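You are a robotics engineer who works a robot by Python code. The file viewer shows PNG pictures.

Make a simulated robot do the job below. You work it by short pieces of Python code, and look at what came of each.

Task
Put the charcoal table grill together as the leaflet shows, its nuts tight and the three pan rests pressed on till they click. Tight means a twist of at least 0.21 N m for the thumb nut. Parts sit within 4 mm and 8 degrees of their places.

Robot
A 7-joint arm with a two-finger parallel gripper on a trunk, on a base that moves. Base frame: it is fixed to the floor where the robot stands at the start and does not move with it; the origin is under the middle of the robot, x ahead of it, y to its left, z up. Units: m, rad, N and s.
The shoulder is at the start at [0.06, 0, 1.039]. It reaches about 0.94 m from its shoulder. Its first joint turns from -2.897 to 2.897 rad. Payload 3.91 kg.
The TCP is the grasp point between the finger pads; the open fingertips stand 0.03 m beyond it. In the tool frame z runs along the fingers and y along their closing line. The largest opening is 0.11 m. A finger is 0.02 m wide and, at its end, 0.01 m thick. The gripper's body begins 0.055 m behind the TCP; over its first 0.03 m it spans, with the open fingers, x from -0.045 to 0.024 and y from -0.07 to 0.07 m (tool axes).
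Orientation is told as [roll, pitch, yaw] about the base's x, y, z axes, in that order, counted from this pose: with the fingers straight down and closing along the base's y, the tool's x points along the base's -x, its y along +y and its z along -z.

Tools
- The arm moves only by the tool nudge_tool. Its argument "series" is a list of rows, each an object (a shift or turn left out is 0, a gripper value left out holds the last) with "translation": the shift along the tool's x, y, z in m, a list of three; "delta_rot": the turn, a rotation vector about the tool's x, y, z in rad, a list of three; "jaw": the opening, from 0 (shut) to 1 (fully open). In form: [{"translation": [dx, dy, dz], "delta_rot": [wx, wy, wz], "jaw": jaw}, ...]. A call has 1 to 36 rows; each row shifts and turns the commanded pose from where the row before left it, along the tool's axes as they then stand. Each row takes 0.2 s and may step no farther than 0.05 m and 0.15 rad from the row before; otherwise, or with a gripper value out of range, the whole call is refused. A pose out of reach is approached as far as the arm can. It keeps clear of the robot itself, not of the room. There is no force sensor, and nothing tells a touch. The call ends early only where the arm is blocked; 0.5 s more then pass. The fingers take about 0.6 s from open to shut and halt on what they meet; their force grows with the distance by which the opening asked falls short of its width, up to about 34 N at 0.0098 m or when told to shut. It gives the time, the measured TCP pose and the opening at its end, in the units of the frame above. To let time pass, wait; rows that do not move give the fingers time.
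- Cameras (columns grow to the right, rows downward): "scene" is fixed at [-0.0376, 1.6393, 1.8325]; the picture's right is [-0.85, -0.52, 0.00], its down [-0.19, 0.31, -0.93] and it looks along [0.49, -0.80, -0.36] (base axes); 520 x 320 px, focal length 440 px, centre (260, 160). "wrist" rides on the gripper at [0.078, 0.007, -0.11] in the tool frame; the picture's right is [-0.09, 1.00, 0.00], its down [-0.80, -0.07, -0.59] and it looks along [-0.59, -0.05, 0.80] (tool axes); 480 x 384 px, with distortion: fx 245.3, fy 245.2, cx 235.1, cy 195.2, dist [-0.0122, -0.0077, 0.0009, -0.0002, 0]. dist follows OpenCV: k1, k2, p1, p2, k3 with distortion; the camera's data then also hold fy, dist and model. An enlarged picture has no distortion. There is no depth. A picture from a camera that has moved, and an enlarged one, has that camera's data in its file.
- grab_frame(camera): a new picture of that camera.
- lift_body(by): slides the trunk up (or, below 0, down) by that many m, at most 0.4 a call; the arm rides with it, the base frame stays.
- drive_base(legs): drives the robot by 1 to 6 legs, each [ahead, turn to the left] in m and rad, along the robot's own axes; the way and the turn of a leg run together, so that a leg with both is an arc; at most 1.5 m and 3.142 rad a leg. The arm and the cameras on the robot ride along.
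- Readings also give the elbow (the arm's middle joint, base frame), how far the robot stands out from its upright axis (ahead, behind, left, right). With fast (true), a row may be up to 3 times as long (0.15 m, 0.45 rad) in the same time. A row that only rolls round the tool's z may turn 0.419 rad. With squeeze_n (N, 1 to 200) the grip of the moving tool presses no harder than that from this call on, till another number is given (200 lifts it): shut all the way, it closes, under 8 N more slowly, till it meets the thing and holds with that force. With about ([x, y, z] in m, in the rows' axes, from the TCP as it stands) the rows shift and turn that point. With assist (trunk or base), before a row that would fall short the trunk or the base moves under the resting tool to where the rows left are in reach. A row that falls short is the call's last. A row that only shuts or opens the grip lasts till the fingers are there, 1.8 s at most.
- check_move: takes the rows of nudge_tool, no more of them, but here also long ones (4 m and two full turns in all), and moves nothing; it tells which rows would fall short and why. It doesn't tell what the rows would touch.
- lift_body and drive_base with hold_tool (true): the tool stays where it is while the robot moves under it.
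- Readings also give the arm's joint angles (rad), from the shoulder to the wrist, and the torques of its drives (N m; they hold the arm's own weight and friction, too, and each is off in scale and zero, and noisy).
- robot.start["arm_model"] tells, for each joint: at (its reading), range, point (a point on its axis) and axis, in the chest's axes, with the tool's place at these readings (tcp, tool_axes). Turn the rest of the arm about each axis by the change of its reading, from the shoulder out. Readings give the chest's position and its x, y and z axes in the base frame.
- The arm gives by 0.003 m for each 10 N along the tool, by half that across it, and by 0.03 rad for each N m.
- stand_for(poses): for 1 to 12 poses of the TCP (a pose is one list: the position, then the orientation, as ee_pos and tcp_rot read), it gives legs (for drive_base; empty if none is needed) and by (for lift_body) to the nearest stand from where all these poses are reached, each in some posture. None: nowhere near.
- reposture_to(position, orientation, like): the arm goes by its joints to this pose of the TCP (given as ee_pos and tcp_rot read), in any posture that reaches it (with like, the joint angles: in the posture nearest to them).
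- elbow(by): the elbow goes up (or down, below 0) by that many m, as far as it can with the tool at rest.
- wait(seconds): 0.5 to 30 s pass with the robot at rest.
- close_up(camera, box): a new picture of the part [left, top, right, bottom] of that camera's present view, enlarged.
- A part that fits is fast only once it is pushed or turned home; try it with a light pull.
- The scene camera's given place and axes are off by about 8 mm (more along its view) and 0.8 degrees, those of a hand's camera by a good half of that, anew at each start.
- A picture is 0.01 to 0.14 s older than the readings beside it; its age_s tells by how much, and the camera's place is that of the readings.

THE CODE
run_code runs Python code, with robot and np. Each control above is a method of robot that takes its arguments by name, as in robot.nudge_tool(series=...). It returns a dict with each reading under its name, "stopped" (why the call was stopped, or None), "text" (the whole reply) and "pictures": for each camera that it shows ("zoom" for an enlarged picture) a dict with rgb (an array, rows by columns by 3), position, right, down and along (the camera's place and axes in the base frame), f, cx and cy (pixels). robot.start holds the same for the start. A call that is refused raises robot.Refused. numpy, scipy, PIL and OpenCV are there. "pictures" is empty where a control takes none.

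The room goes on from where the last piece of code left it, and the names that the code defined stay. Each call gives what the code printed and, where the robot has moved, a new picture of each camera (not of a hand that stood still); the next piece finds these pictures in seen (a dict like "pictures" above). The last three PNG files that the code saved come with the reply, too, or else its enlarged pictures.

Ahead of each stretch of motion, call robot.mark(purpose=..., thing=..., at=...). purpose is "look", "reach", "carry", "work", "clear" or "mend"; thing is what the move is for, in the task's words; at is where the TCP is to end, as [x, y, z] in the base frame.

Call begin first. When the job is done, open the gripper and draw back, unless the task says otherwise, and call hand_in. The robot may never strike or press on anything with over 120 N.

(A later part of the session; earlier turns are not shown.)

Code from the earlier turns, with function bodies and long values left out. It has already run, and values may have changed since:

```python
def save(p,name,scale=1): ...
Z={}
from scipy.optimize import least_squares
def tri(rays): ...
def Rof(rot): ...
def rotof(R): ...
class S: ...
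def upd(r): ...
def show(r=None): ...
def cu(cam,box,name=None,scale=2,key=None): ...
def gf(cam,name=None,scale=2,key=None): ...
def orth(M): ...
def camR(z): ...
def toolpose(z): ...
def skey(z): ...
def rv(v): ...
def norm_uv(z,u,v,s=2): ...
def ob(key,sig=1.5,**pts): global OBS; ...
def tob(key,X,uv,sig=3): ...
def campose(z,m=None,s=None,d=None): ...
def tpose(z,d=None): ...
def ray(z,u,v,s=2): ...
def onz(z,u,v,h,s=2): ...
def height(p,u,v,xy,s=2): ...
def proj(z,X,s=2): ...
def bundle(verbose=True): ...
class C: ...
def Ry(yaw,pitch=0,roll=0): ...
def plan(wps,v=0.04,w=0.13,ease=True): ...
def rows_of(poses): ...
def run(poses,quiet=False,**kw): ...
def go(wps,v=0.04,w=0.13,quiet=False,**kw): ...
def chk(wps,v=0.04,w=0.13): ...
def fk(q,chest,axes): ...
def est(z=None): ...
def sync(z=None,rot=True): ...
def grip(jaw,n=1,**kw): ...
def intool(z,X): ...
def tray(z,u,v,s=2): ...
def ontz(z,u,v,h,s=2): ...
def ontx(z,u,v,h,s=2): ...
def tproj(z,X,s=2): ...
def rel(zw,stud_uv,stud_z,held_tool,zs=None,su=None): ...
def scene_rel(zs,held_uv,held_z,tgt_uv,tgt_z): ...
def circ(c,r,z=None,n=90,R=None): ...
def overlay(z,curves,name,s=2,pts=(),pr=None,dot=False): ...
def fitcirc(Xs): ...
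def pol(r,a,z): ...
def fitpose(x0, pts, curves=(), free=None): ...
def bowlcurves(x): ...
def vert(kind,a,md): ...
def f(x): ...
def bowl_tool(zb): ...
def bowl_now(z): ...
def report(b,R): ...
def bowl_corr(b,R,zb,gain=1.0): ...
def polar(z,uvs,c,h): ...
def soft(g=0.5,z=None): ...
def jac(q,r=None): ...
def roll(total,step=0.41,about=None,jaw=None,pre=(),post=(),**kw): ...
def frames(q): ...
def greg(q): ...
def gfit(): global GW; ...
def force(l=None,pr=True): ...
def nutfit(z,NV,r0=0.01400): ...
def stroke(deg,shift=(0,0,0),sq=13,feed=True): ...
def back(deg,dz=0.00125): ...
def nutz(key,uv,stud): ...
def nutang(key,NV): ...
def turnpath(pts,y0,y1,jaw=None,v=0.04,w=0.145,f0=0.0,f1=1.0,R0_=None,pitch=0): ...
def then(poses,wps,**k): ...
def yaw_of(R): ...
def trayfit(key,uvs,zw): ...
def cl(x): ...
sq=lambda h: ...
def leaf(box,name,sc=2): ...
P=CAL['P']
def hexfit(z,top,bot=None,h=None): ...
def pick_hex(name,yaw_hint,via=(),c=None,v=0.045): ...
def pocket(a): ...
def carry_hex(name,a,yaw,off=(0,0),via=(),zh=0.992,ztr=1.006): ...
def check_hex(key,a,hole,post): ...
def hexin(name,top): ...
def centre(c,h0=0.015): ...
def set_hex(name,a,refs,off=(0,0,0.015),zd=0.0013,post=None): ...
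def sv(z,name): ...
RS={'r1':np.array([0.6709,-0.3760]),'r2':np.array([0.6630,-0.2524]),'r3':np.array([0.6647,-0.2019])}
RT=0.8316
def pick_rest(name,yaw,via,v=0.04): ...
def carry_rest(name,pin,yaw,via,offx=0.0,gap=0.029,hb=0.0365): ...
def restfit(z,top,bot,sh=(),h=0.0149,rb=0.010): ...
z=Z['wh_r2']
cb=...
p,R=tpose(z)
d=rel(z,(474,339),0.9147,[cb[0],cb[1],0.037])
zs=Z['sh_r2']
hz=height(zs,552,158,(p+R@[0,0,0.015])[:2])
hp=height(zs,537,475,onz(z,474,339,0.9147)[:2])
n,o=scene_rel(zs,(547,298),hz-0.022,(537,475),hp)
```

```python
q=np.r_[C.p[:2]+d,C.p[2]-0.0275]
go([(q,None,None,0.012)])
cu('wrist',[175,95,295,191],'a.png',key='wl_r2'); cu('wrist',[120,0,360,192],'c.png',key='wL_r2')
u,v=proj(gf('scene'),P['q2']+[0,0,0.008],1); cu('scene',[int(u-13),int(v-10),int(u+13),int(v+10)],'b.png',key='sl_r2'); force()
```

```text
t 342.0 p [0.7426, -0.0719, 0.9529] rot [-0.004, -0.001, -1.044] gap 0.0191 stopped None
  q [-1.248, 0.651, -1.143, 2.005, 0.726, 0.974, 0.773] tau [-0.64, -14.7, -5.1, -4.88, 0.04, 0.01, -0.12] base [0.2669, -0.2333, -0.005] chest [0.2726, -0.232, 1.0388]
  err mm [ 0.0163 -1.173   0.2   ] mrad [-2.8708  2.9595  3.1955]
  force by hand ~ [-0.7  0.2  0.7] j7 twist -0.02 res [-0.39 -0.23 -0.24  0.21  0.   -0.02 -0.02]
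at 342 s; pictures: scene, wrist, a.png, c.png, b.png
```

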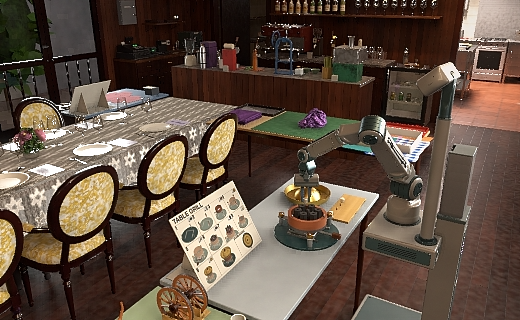

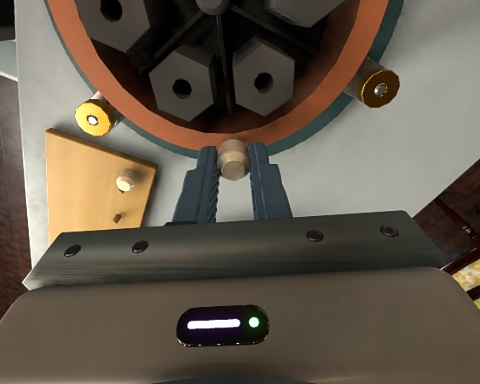

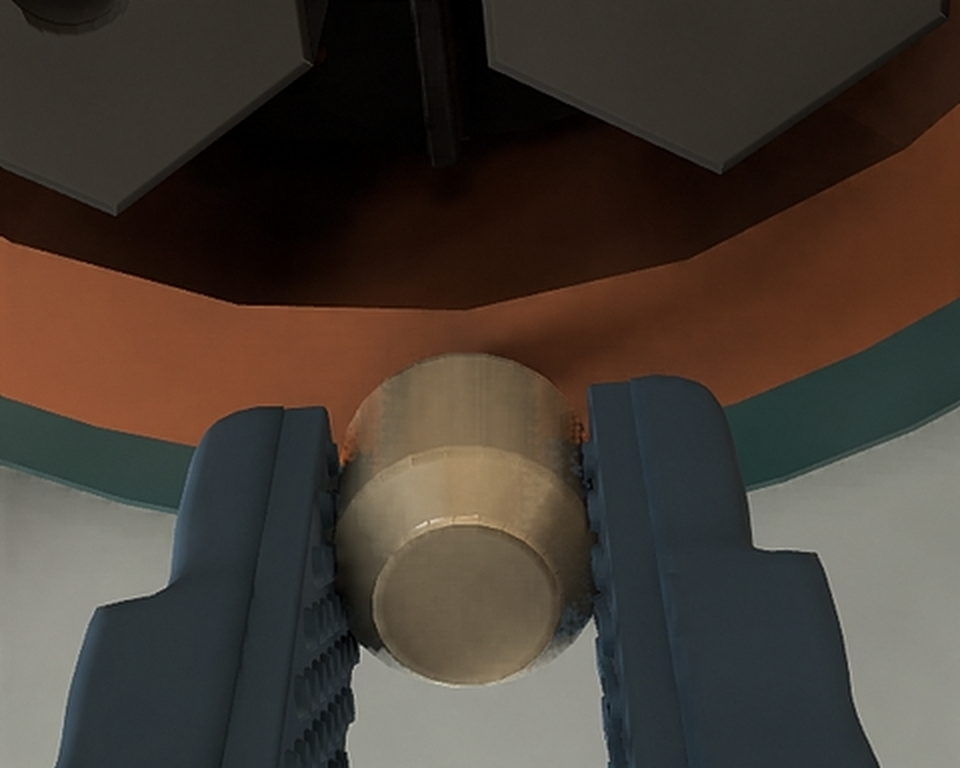

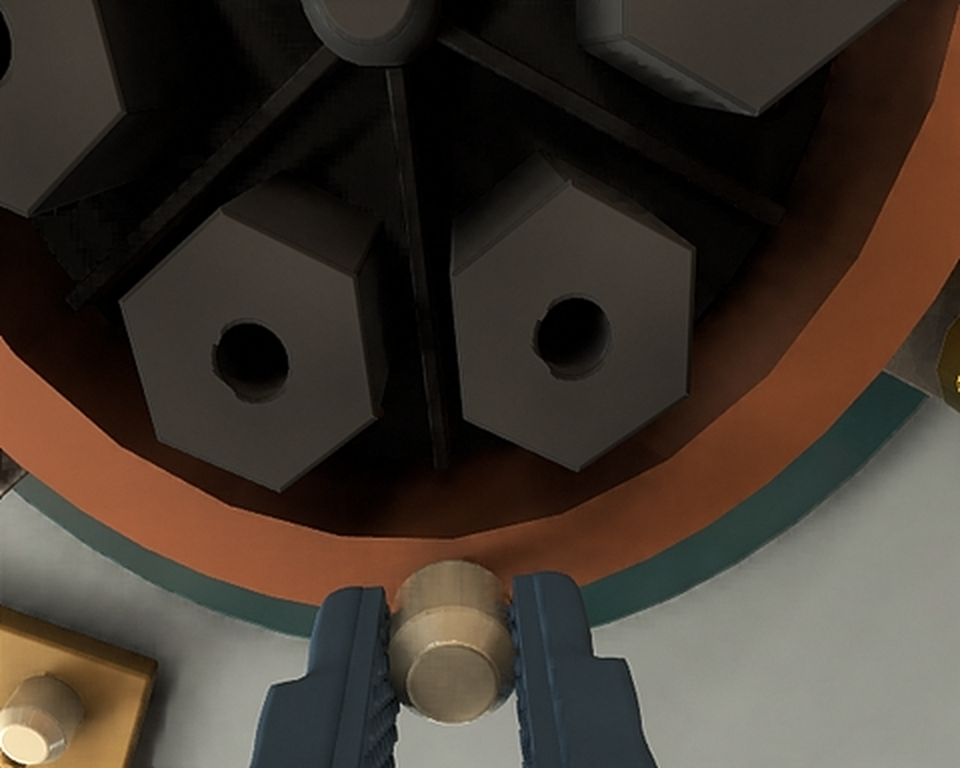

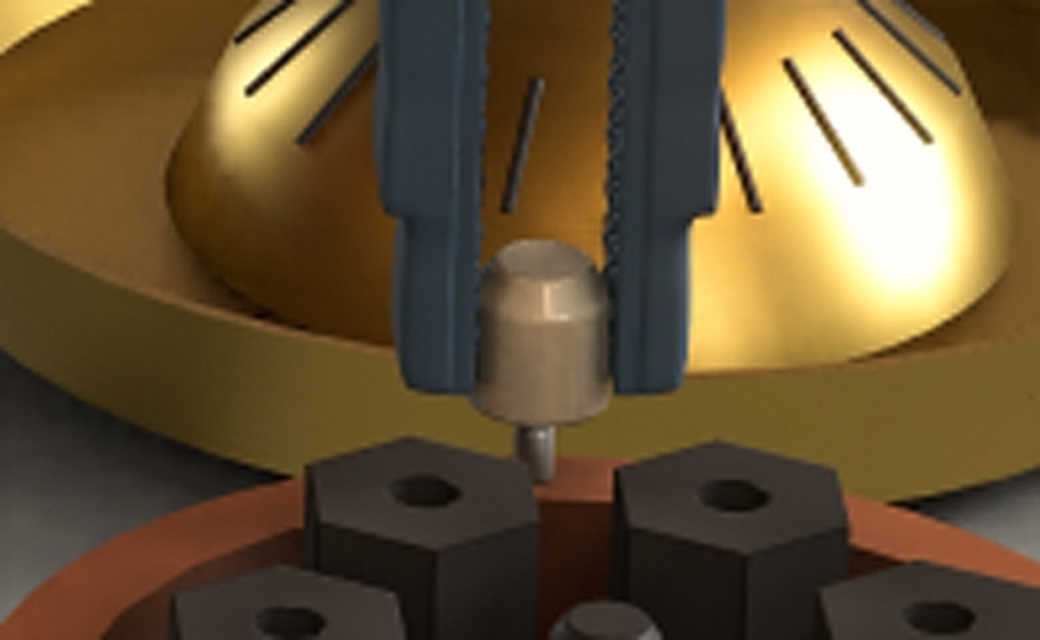

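```python
def lm_rel(z0,z1,lms,pin_uv,held,pz=0.9147):
    pin=onz(z0,*pin_uv,pz); es=np.array([(onz(z1,*b,h)-onz(z0,*a,h))[:2] for a,b,h in lms]); print('landmark shifts',(es*1000).round(2).tolist())
    p,R=tpose(z1); H=p+R@np.array(held); d=pin[:2]+es.mean(0)-H[:2]; print('move',d*1000,'gap',H[2]-pz); return d
d=lm_rel(Z['wh_r2'],Z['wl_r2'],[((170,133),(116,215),0.9212),((685,98),(721,174),0.9212),((469,225),(467,309),0.903),((268,220),(237,304),0.903),((662,180),(689,258),0.903)],(474,339),[cb[0],cb[1],0.037])
print('along n',d@n*1000)
```

```text
landmark shifts [[0.58, 0.53], [0.72, 0.63], [0.66, 0.53], [0.7, 0.52], [0.68, 0.59]]
move [-0.377   1.3775] gap 0.0014805268774608082
along n -0.2306577531882095
at 342 s; pictures: none, as the robot has not moved
```

```python
robot.mark(purpose='work',thing='pan rest',at=[0.7417,-0.0700,0.940])
q=C.p+np.r_[-0.0002,0.0014,-0.001]
go([(q,None,None),(q+[0,0,-0.007],None,None,0.003)]); F,_=force()
if F[2]>-6:
    go([(C.p+[0,0,-0.006],None,None,0.003)]); force()
def look(tag,pin):
    cu('wrist',[175,95,295,191],'a.png',key='w'+tag)
    u,v=proj(gf('scene'),P[pin]+[0,0,0.008],1); cu('scene',[int(u-13),int(v-10),int(u+13),int(v+10)],'b.png',key='s'+tag)
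look('i_r2','q2')
```

```text
t 343.2 p [0.7431, -0.0684, 0.945] rot [-0.004, -0.001, -1.044] gap 0.0191 stopped None
  q [-1.244, 0.67, -1.136, 2.009, 0.75, 0.967, 0.761] tau [-0.16, -14.47, -5.16, -5.41, 0.04, 0.08, -0.13] base [0.2669, -0.2333, -0.005] chest [0.2724, -0.2325, 1.04]
  err mm [0.7163 0.927  0.3   ] mrad [-2.8708  2.9595  3.1955]
  force by hand ~ [0.5 0.1 0.4] j7 twist -0.03 res [ 0.09  0.24 -0.19 -0.46  0.01  0.05 -0.03]
t 343.9 p [0.7424, -0.0687, 0.9402] rot [0.0, -0.001, -1.046] gap 0.0191 stopped None
  q [-1.239, 0.675, -1.126, 2.016, 0.761, 0.951, 0.752] tau [-0.13, -13.35, -3.52, -5.0, 0.32, 0.0, -0.12] base [0.2669, -0.2333, -0.005] chest [0.2721, -0.2326, 1.04]
  err mm [0.0163 0.627  1.5   ] mrad [-0.8657 -0.5005  1.1976]
  force by hand ~ [ 2.   1.2 -5.1] j7 twist -0.02 res [ 0.12  1.45  1.45 -0.12  0.29 -0.03 -0.02]
at 344 s; pictures: scene, wrist, a.png, b.png
```

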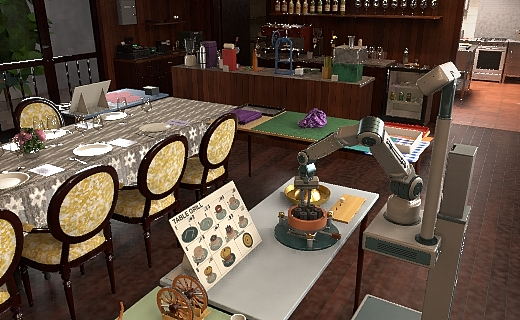

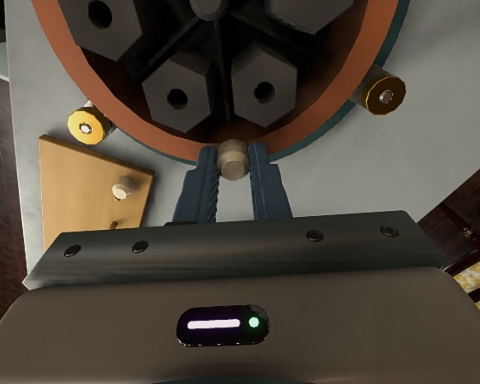

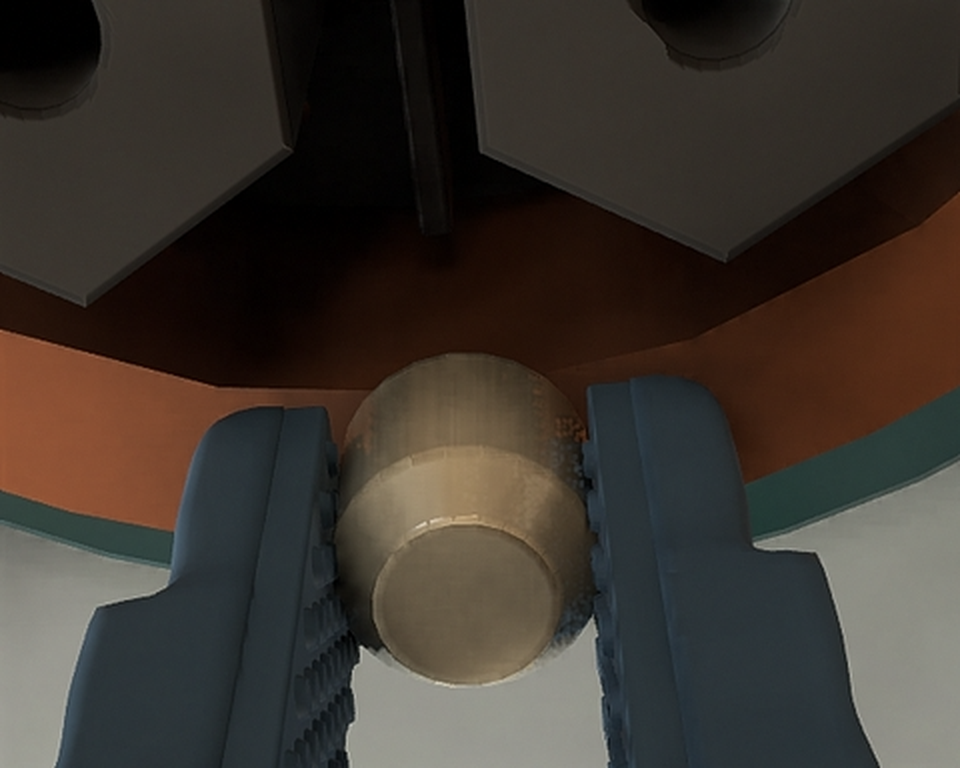

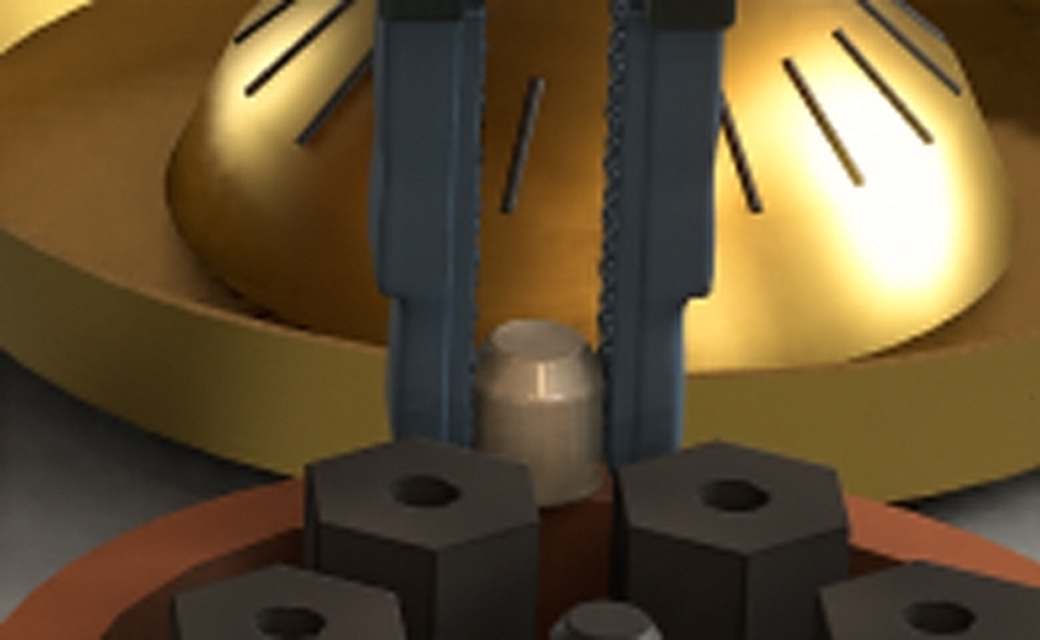

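```python
import cv2
def topv(zs,ref,box):
    """shift of a patch (2x coords box) of scene zoom ref in zs, px at 2x"""
    A=cv2.resize(ref['rgb'],None,fx=4,fy=4,interpolation=cv2.INTER_CUBIC); B=cv2.resize(zs['rgb'],None,fx=4,fy=4,interpolation=cv2.INTER_CUBIC)
    l,t,r,b=[2*x for x in box]; m=cv2.matchTemplate(B,A[t:b,l:r],cv2.TM_CCOEFF_NORMED); _,mx,_,loc=cv2.minMaxLoc(m)
    return (loc[0]-l)/2,(loc[1]-t)/2,round(mx,2)
for k,dz in enumerate((0.004,0.003,0.003)):
    go([(C.p+[0,0,-dz],None,None,0.002)],quiet=True); F,_=force(); look(f'k{k}_r2','q2')
    print('cmd',C.p[2].round(4),'z',S.p[2],'scene shift',topv(Z[f'sk{k}_r2'],Z['si_r2'],(490,315,590,410)),'in hand',topv(Z[f'wk{k}_r2'],Z['wi_r2'],(370,440,570,690)))
```

```text
force by hand ~ [  2.3   0.3 -16. ] j7 twist -0.03 res [ 0.42  4.58  3.24  2.58  0.14 -0.28 -0.03]
cmd 0.9347 z 0.9402 scene shift (0.0, 0.0, 0.99) in hand (0.0, 0.0, 1.0)
  force by hand ~ [  3.    0.3 -24.1] j7 twist -0.08 res [ 0.42  6.94  4.63  4.31  0.14 -0.5  -0.08]
cmd 0.9317 z 0.9402 scene shift (0.5, 0.0, 0.99) in hand (0.0, 0.0, 0.99)
  force by hand ~ [  3.3  -0.3 -27.9] j7 twist -0.08 res [ 0.73  8.03  5.24  5.24  0.07 -0.6  -0.08]
cmd 0.9287 z 0.9401 scene shift (0.5, 0.0, 0.99) in hand (0.0, 0.0, 0.99)
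at 346 s; pictures: scene, wrist, a.png, b.png
```

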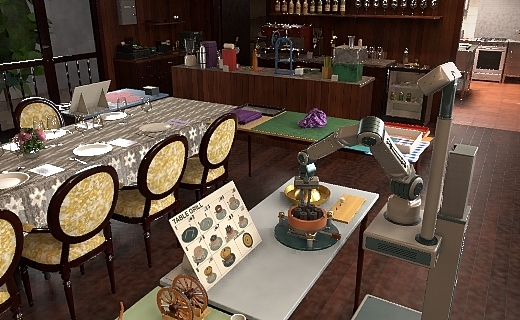

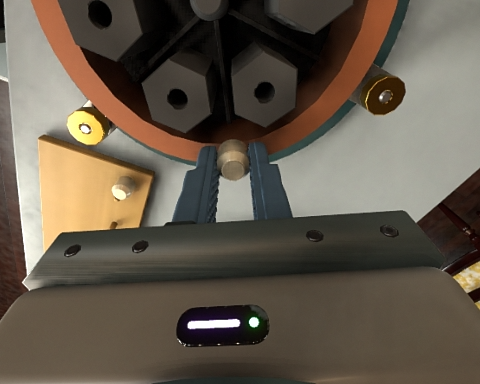

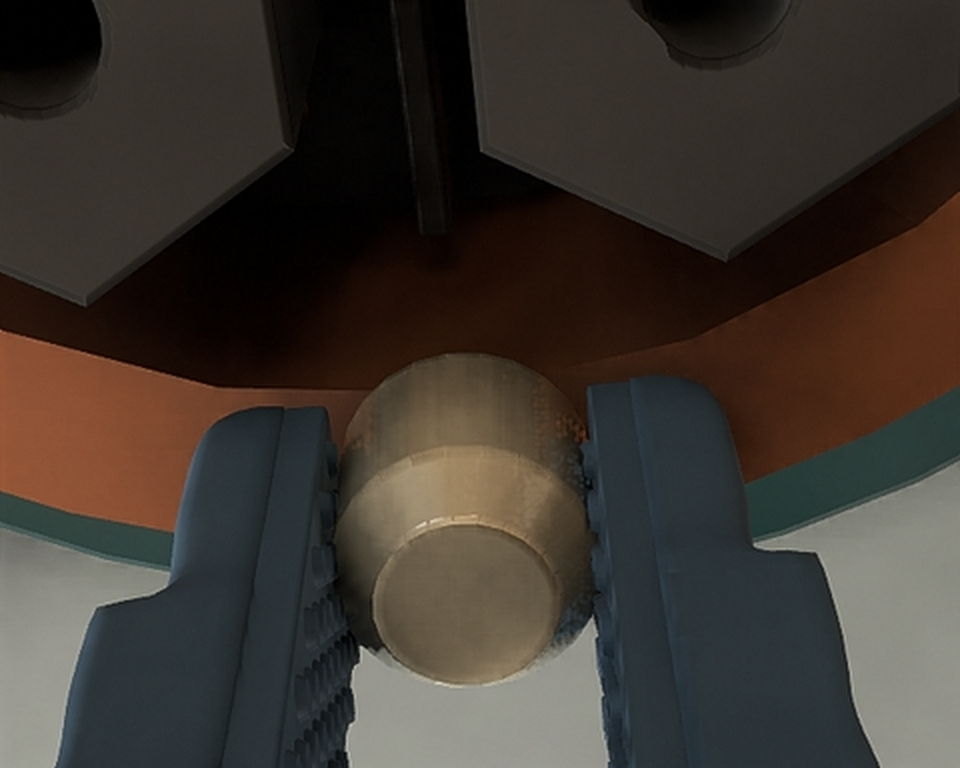

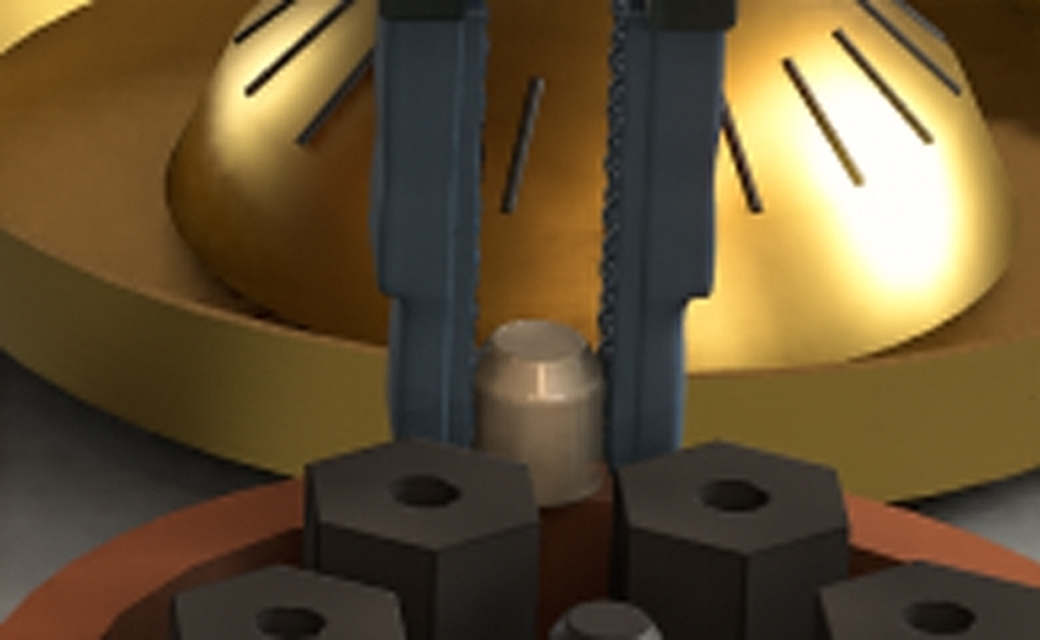

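```python
go([(np.r_[C.p[:2],0.9402+0.0028],None,None,0.005)]); force(); look('u_r2','q2')
print('cmd',C.p[2].round(4),'z',S.p[2],'scene shift',topv(Z['su_r2'],Z['si_r2'],(490,315,590,410)),'in hand',topv(Z['wu_r2'],Z['wi_r2'],(370,440,570,690)))
```

```text
t 347.0 p [0.7428, -0.0694, 0.9453] rot [-0.003, -0.003, -1.042] gap 0.0191 stopped None
  q [-1.239, 0.667, -1.129, 2.009, 0.747, 0.962, 0.761] tau [0.31, -14.14, -4.91, -5.42, -0.11, -0.22, -0.13] base [0.2669, -0.2333, -0.005] chest [0.2718, -0.2317, 1.04]
  err mm [ 0.4163 -0.073   2.3   ] mrad [-4.1009  1.0874  5.193 ]
  force by hand ~ [ 1.8 -0.4 -1.4] j7 twist -0.03 res [ 0.56  0.59  0.02 -0.46 -0.14 -0.25 -0.03]
cmd 0.943 z 0.9453 scene shift (-2.0, -27.0, 0.98) in hand (-0.5, 1.0, 0.99)
at 347 s; pictures: scene, wrist, a.png, b.png
```

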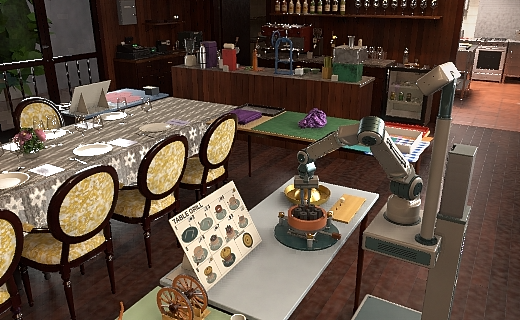

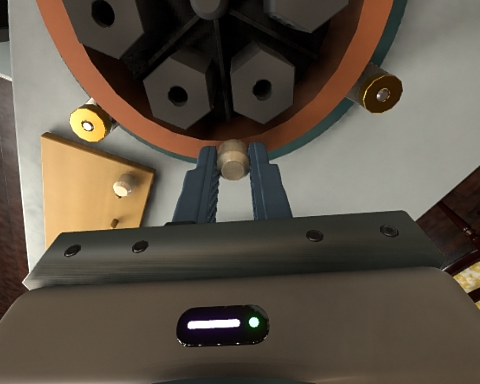

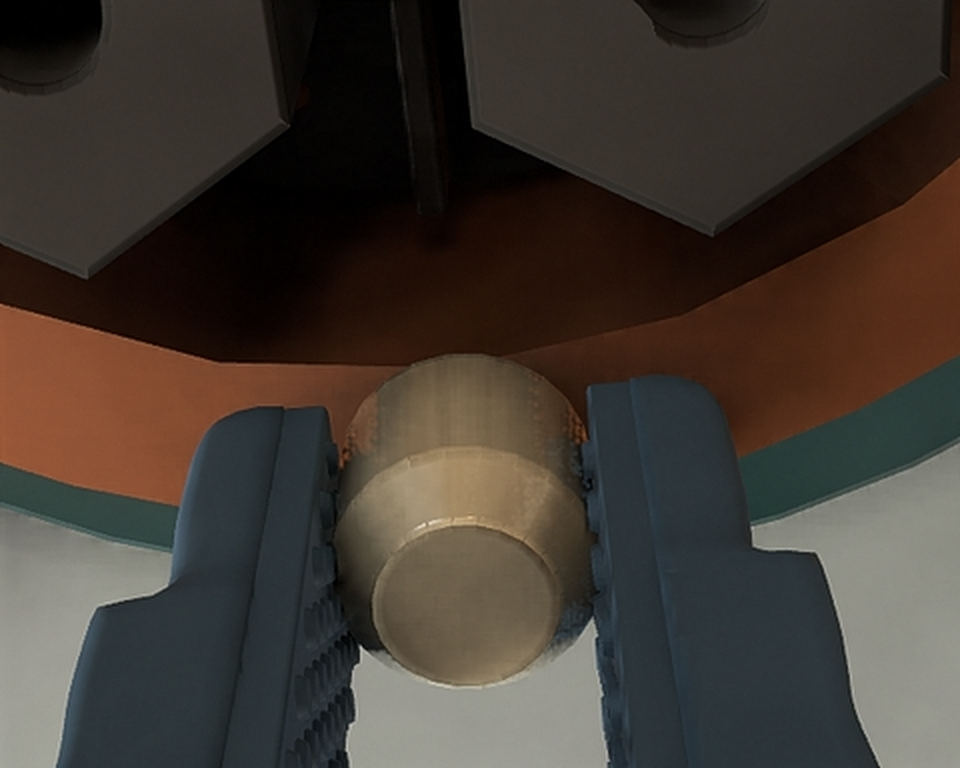

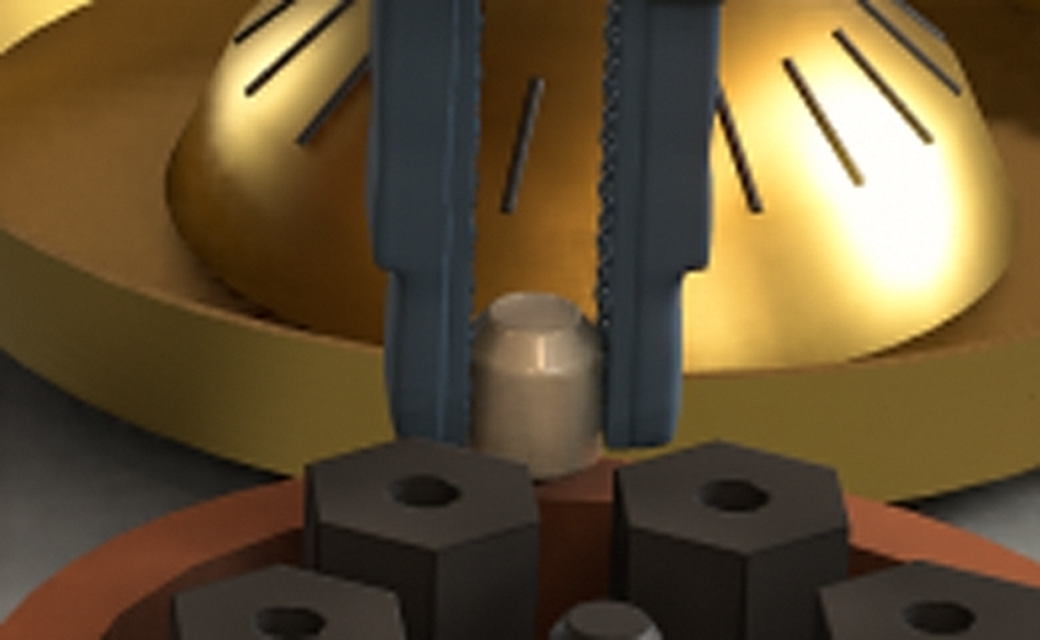

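```python
C.p=C.p+[0,0,0.0015]
robot.mark(purpose='work',thing='pan rest',at=[0.7417,-0.0700,0.940])
x,y=C.p[:2]
go([([x,y,0.9545],None,None,0.006),([x,y,0.9545],None,None),([x,y,0.9432],None,None,0.004)],quiet=True)
def st(tag,pin,ref,box=(490,315,590,410)):
    F,_=force(pr=False); look(tag,pin)
    print('cmd',C.p[2].round(4),'p',S.p,'F',F.round(1),'scene shift',topv(Z['s'+tag],Z['s'+ref],box),'in hand',topv(Z['w'+tag],Z['w'+ref],(370,440,570,690))); return F
st('m0','q2','i_r2')
for k,zz in enumerate((0.9415,0.9400,0.9385,0.9365)):
    go([([x,y,zz],None,None,0.002)],quiet=True); st(f'm{k+1}','q2','i_r2')
```

```text
cmd 0.9432 p [ 0.7421 -0.0701  0.9432] F [ 0.6 -0.  -1.5] scene shift (-2.0, -15.5, 0.98) in hand (-0.5, 1.0, 0.99)
cmd 0.9415 p [ 0.7434 -0.0696  0.9422] F [ 0.8  0.5 -3.8] scene shift (-2.5, -6.5, 0.98) in hand (-0.5, 1.0, 0.99)
cmd 0.94 p [ 0.742  -0.0692  0.9421] F [ 2.6  0.7 -5.3] scene shift (0.0, 0.5, 0.99) in hand (-0.5, 1.0, 0.99)
cmd 0.9385 p [ 0.742  -0.0692  0.9421] F [  2.7  -1.5 -10. ] scene shift (0.0, 0.5, 1.0) in hand (-0.5, 1.0, 0.99)
cmd 0.9365 p [ 0.742  -0.0692  0.9421] F [  1.2   0.6 -12.3] scene shift (0.0, 0.5, 1.0) in hand (-0.5, 1.0, 0.99)
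at 350 s; pictures: scene, wrist, a.png, b.png
```

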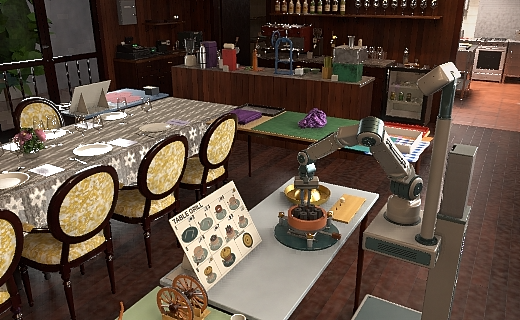

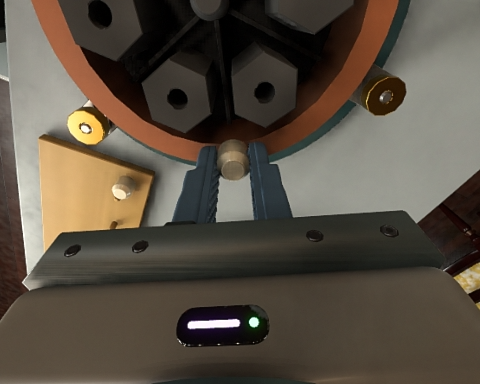

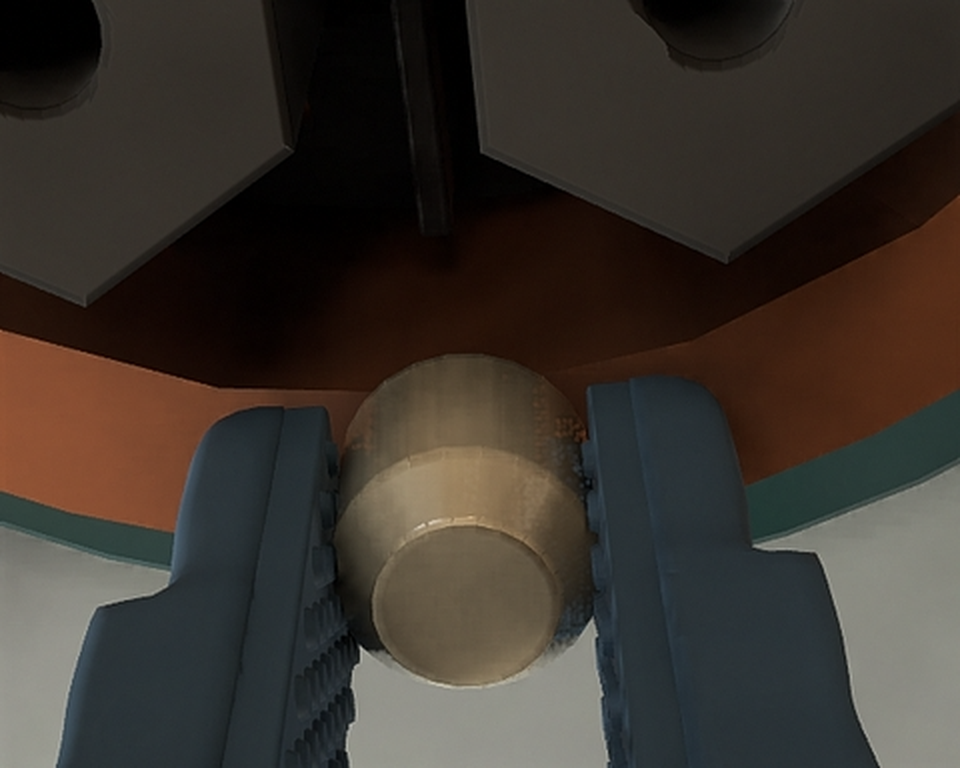

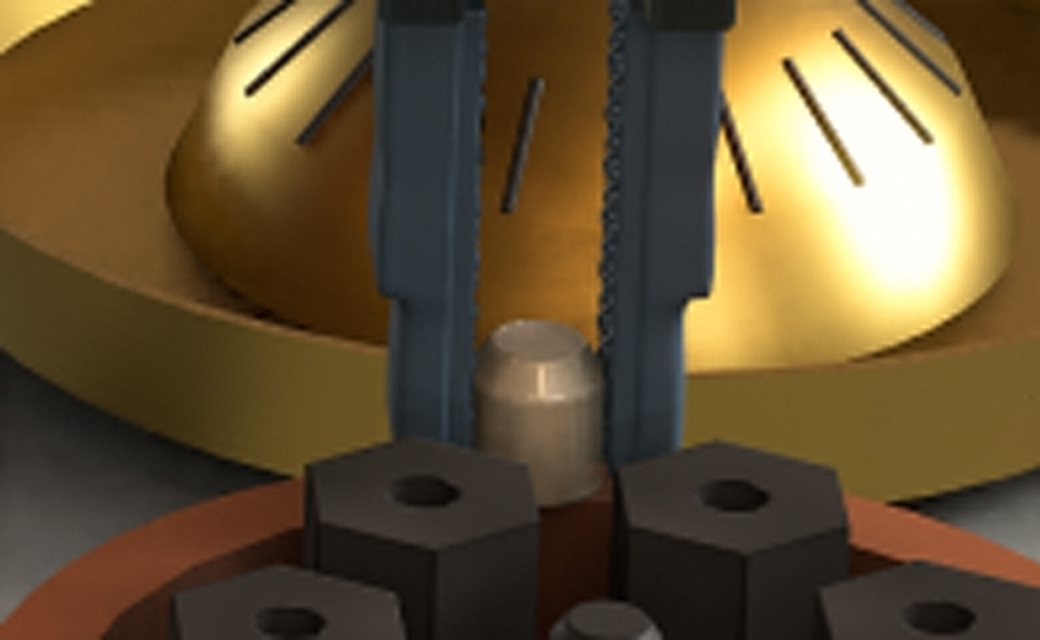

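```python
go([([x,y,0.9325],None,None,0.002),([x,y,0.9325],None,None)],quiet=True); st('m5','q2','i_r2')
go([([x,y,0.9395],None,None,0.004),([x,y,0.9419],None,None,0.0012)],quiet=True); st('m6','q2','i_r2')
```

```text
cmd 0.9325 p [ 0.7419 -0.0692  0.942 ] F [  3.3  -0.4 -25.8] scene shift (0.5, 0.5, 0.99) in hand (-0.5, 1.5, 0.99)
cmd 0.9419 p [ 0.742  -0.0692  0.9421] F [-1.   0.8  5.1] scene shift (0.0, 0.5, 1.0) in hand (0.0, 1.5, 0.99)
at 352 s; pictures: scene, wrist, a.png, b.png
```

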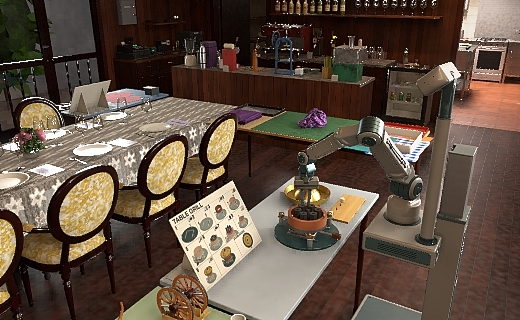

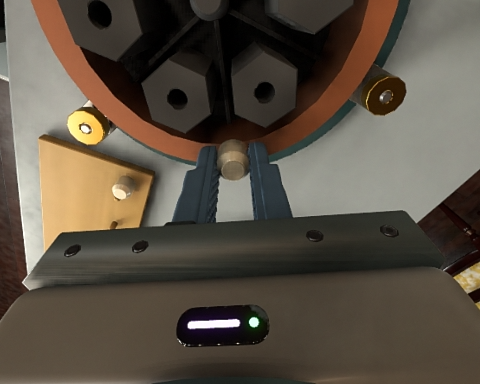

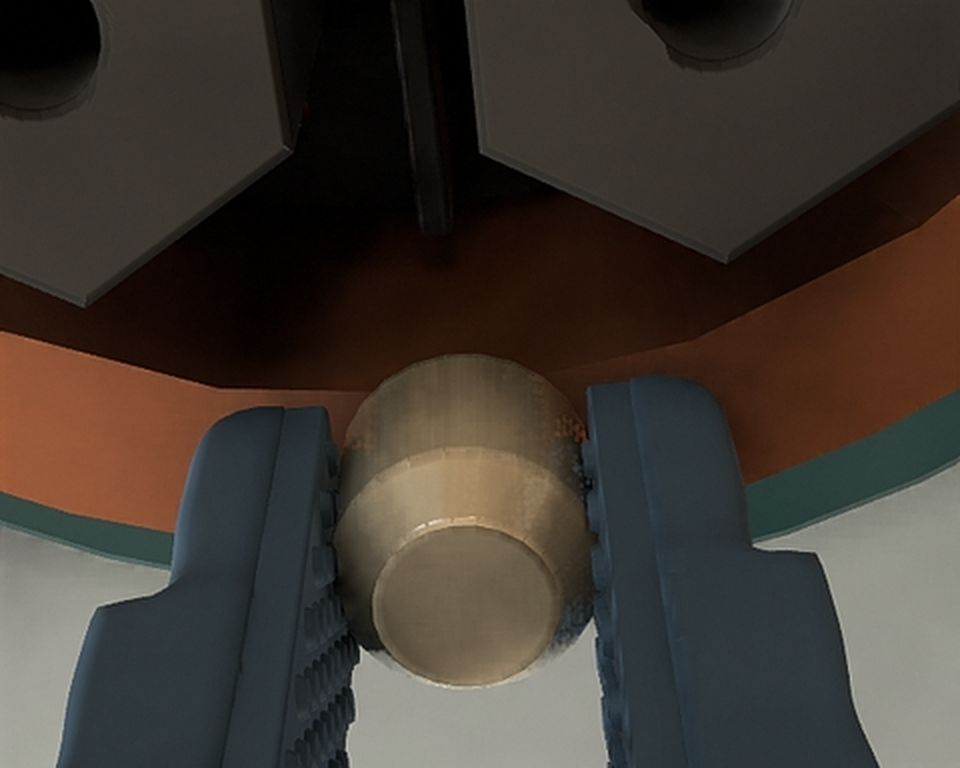

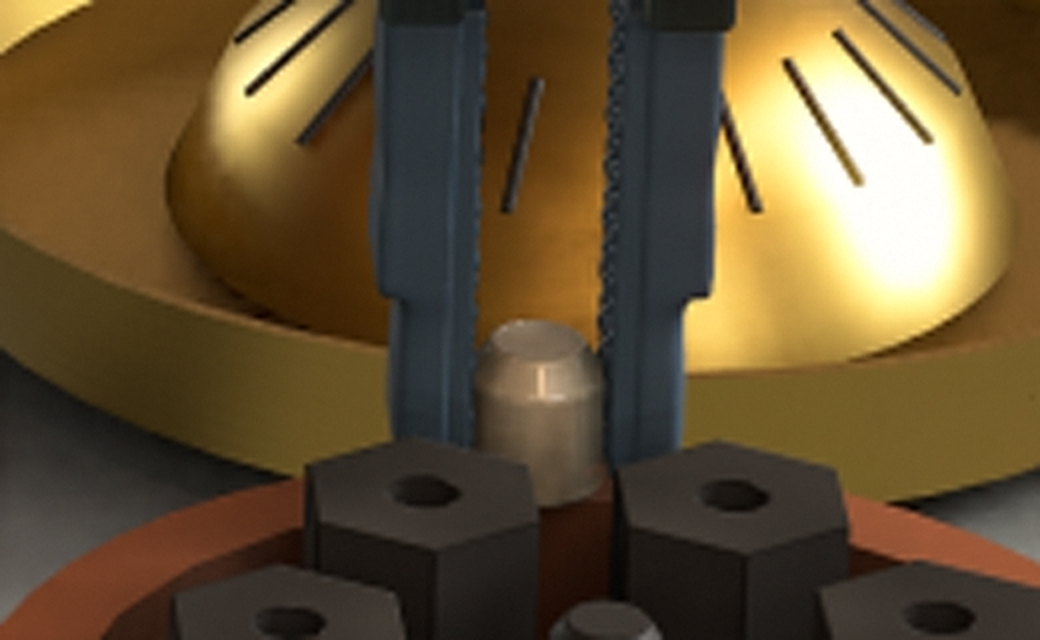

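```python
go([([x,y,0.9427],None,None,0.001)],quiet=True); st('m7','q2','i_r2'); print([force(pr=False)[0].round(1)])
print(S.r['text'])
```

```text
cmd 0.9427 p [ 0.742  -0.0692  0.9421] F [-1.   1.3  8.3] scene shift (0.0, 0.5, 1.0) in hand (0.0, 1.5, 0.99)
[array([-1. ,  1.3,  8.3])]
clock: 352.3
ee_pos: [0.742, -0.0692, 0.9421]
tcp_rot: [-0.001, -0.001, -1.043]
finger_gap: 0.0191
joint angles: [-1.239, 0.672, -1.126, 2.018, 0.757, 0.951, 0.754]
joint torques: [-1.22, -17.21, -6.26, -6.55, 0.08, 0.09, -0.14]
elbow: [0.4446, -0.0047, 1.3242]
joints allow a turn about the tool's z of: [2.618, -5.411]
trunk travel left (down, up): [-0.485, 0.125]
robot x, y, heading: [0.2669, -0.2333, -0.005]
stands out: [0.53, 0.252, 0.302, 0.258]
chest position: [0.2721, -0.2319, 1.04]
chest axes: [[1.0, -0.003, -0.0003], [0.003, 1.0, -0.0002], [0.0003, 0.0002, 1.0]]
at 352 s; pictures: scene, wrist, a.png, b.png
```

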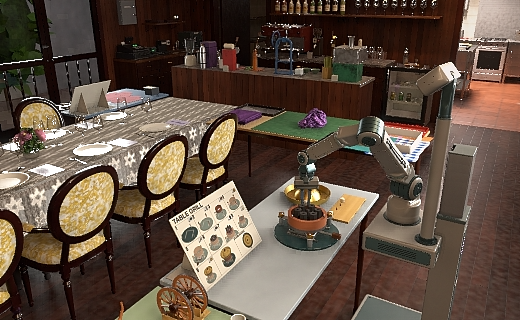

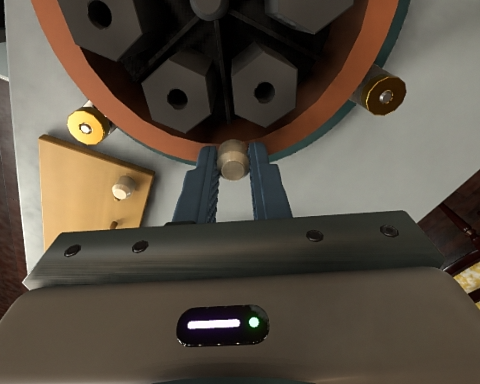

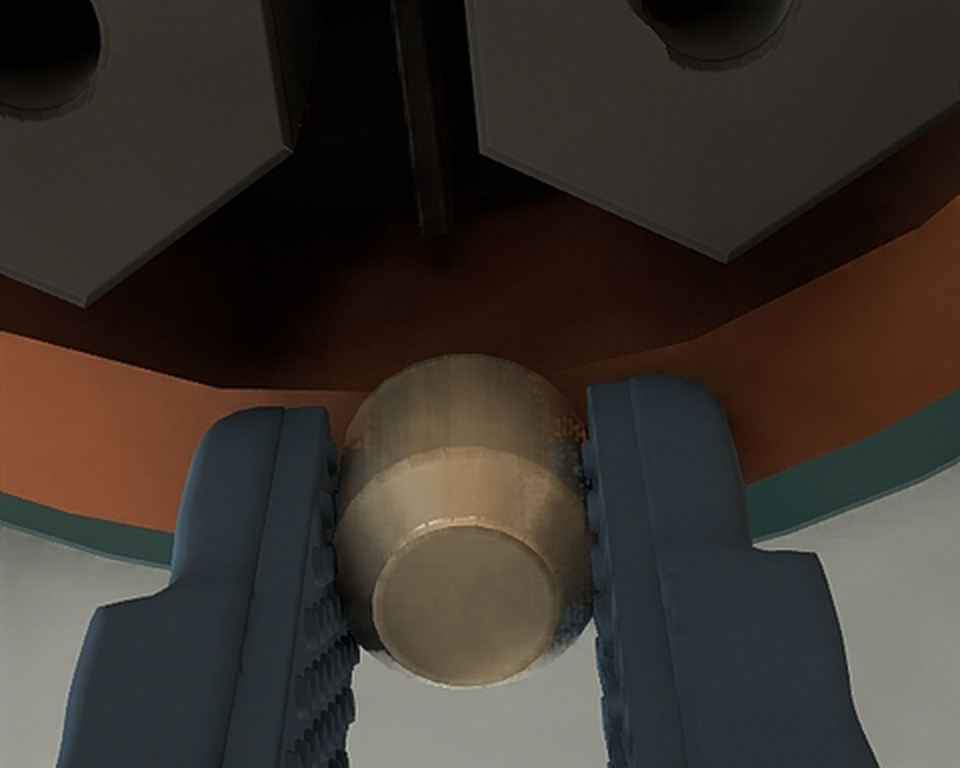

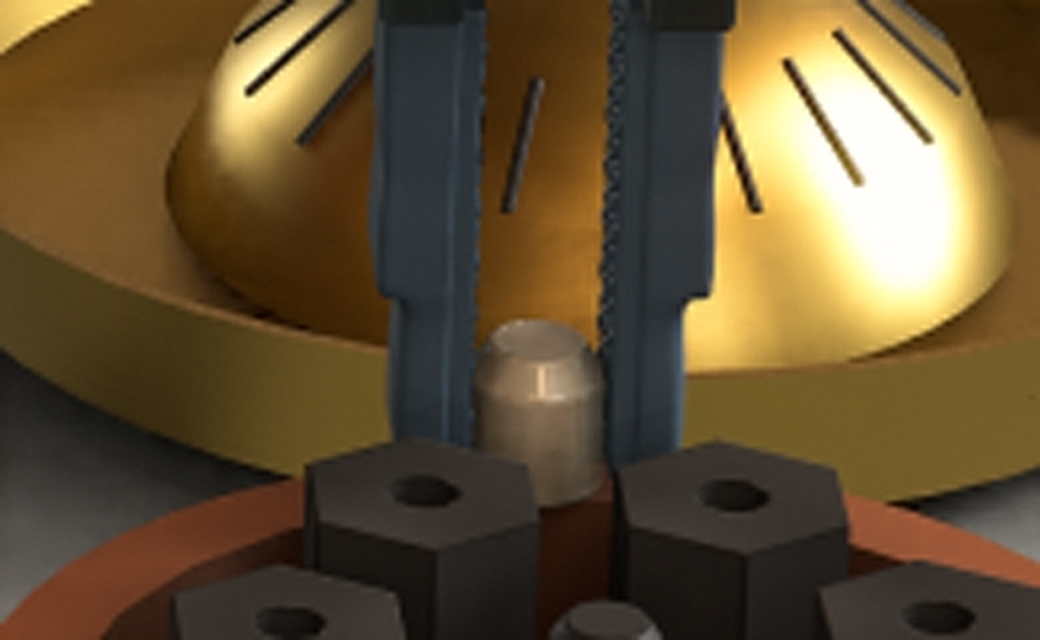

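```python
robot.mark(purpose='clear',thing='pan rest',at=[x,y,0.975])
go([([x,y,0.9402],None,None,0.003)],quiet=True); grip(0.31); look('o_r2','q2')
print(topv(Z['so_r2'],Z['si_r2'],(495,315,585,410)))
pick_rest('r1',-20,[C.p+[0,0,0.035],[0.725,-0.12,0.975],[0.676,-0.35,0.915]])
u,v=proj(gf('scene'),P['q2']+[0,0,0.008],1); cu('scene',[int(u-13),int(v-10),int(u+13),int(v+10)],'c.png',key='so2_r2');print(topv(Z['so2_r2'],Z['si_r2'],(495,315,585,410)))
```

```text
t 353.4 p [0.7425, -0.0685, 0.9399] rot [0.001, -0.001, -1.043] gap 0.0339 stopped None
  q [-1.236, 0.674, -1.122, 2.014, 0.761, 0.951, 0.754] tau [-0.01, -14.11, -4.8, -4.34, 0.01, 0.0, -0.18] base [0.2669, -0.2333, -0.003] chest [0.2719, -0.2319, 1.0401]
(0.5, 0.0, 0.85)
t 357.5 p [0.6703, -0.3769, 0.8448] rot [-0.001, 0.003, -0.349] gap 0.0383 stopped None
  q [-0.232, 0.595, -0.735, 2.293, 0.82, 0.538, -0.808] tau [-0.31, -14.26, -2.34, -2.97, 0.01, 0.0, -0.14] base [0.2669, -0.2333, -0.005] chest [0.2718, -0.2321, 1.0397]
  err mm [-0.6 -0.9 -0.7] mrad [0.0863 3.1611 0.0674]
expect [473.381  609.2911]
(145.0, -85.0, 0.6)
at 357 s; pictures: scene, wrist, a.png, b.png, c.png
```

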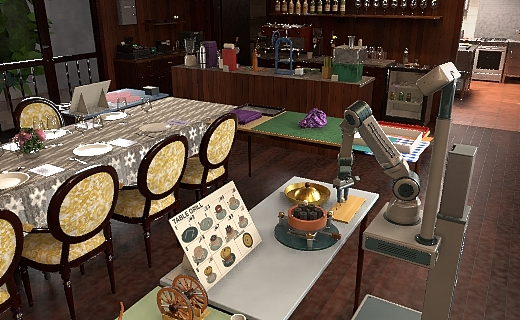

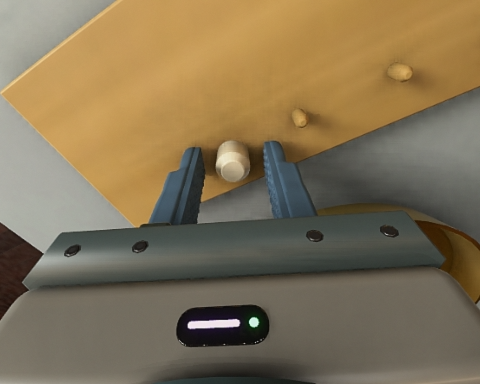

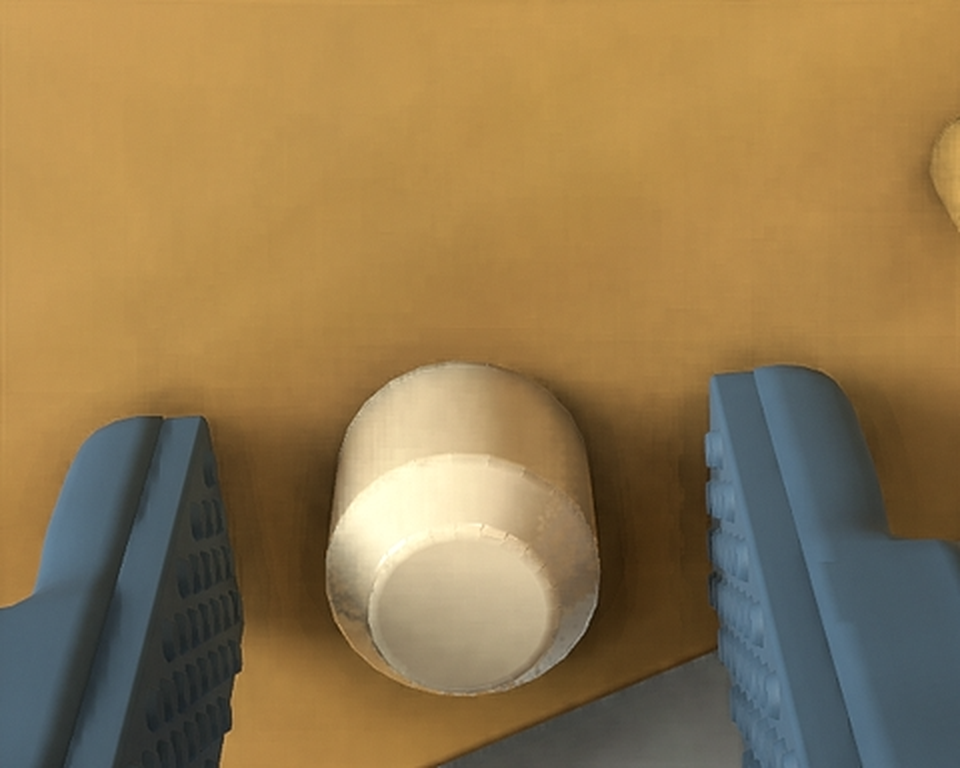

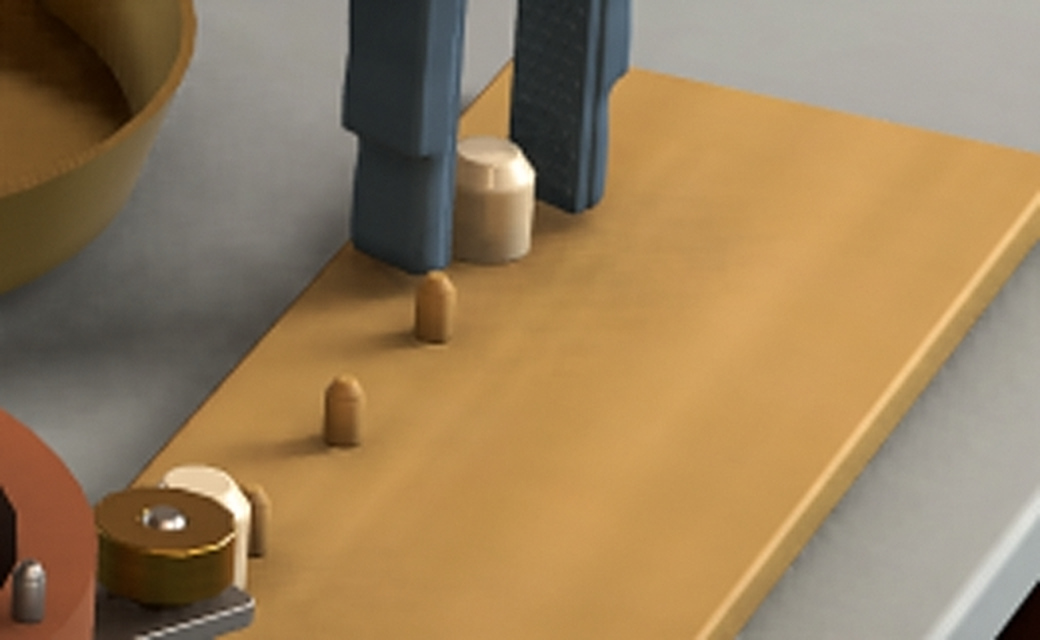

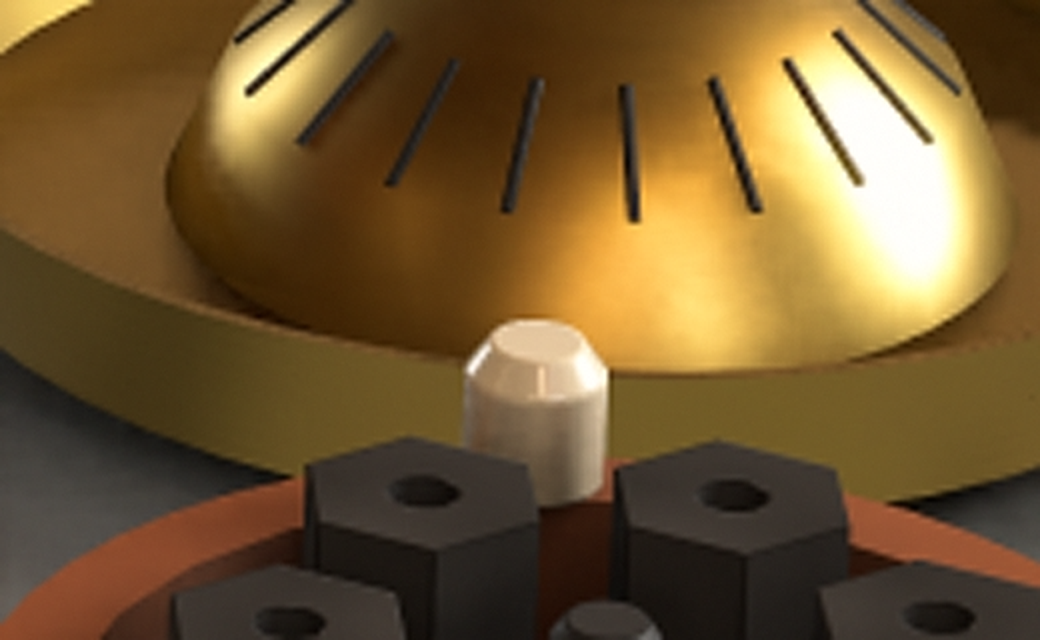

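```python
z=Z['wp_r1']; print('top in tool',ontz(z,463,608,0.014))
carry_rest('r1','q3',-14,[[0.662,-0.31,0.925],[0.63,-0.09,0.982]],hb=0.036)
```

```text
top in tool [ 0.0004 -0.0002  0.014 ]
t 358.0 p [0.6704, -0.3769, 0.8446] rot [-0.001, 0.003, -0.349] gap 0.0192 stopped None
  q [-0.232, 0.595, -0.735, 2.293, 0.82, 0.538, -0.81] tau [-0.32, -14.49, -2.88, -3.27, -0.08, 0.11, -0.11] base [0.2669, -0.2333, -0.005] chest [0.2719, -0.2321, 1.0397]
t 361.5 p [0.6184, -0.0014, 0.9804] rot [-0.006, 0.002, -0.25] gap 0.0192 stopped None
  q [-1.656, 0.309, -1.107, 2.211, 0.374, 0.829, 0.555] tau [0.1, -9.32, -2.01, -5.72, 0.07, -0.01, -0.15] base [0.2669, -0.2333, -0.005] chest [0.2718, -0.2319, 1.0403]
  err mm [-0.8619  0.8548  0.7   ] mrad [-5.3283  3.4072 -5.6479]
at 361 s; pictures: scene, wrist, a.png, c.png, b.png
```

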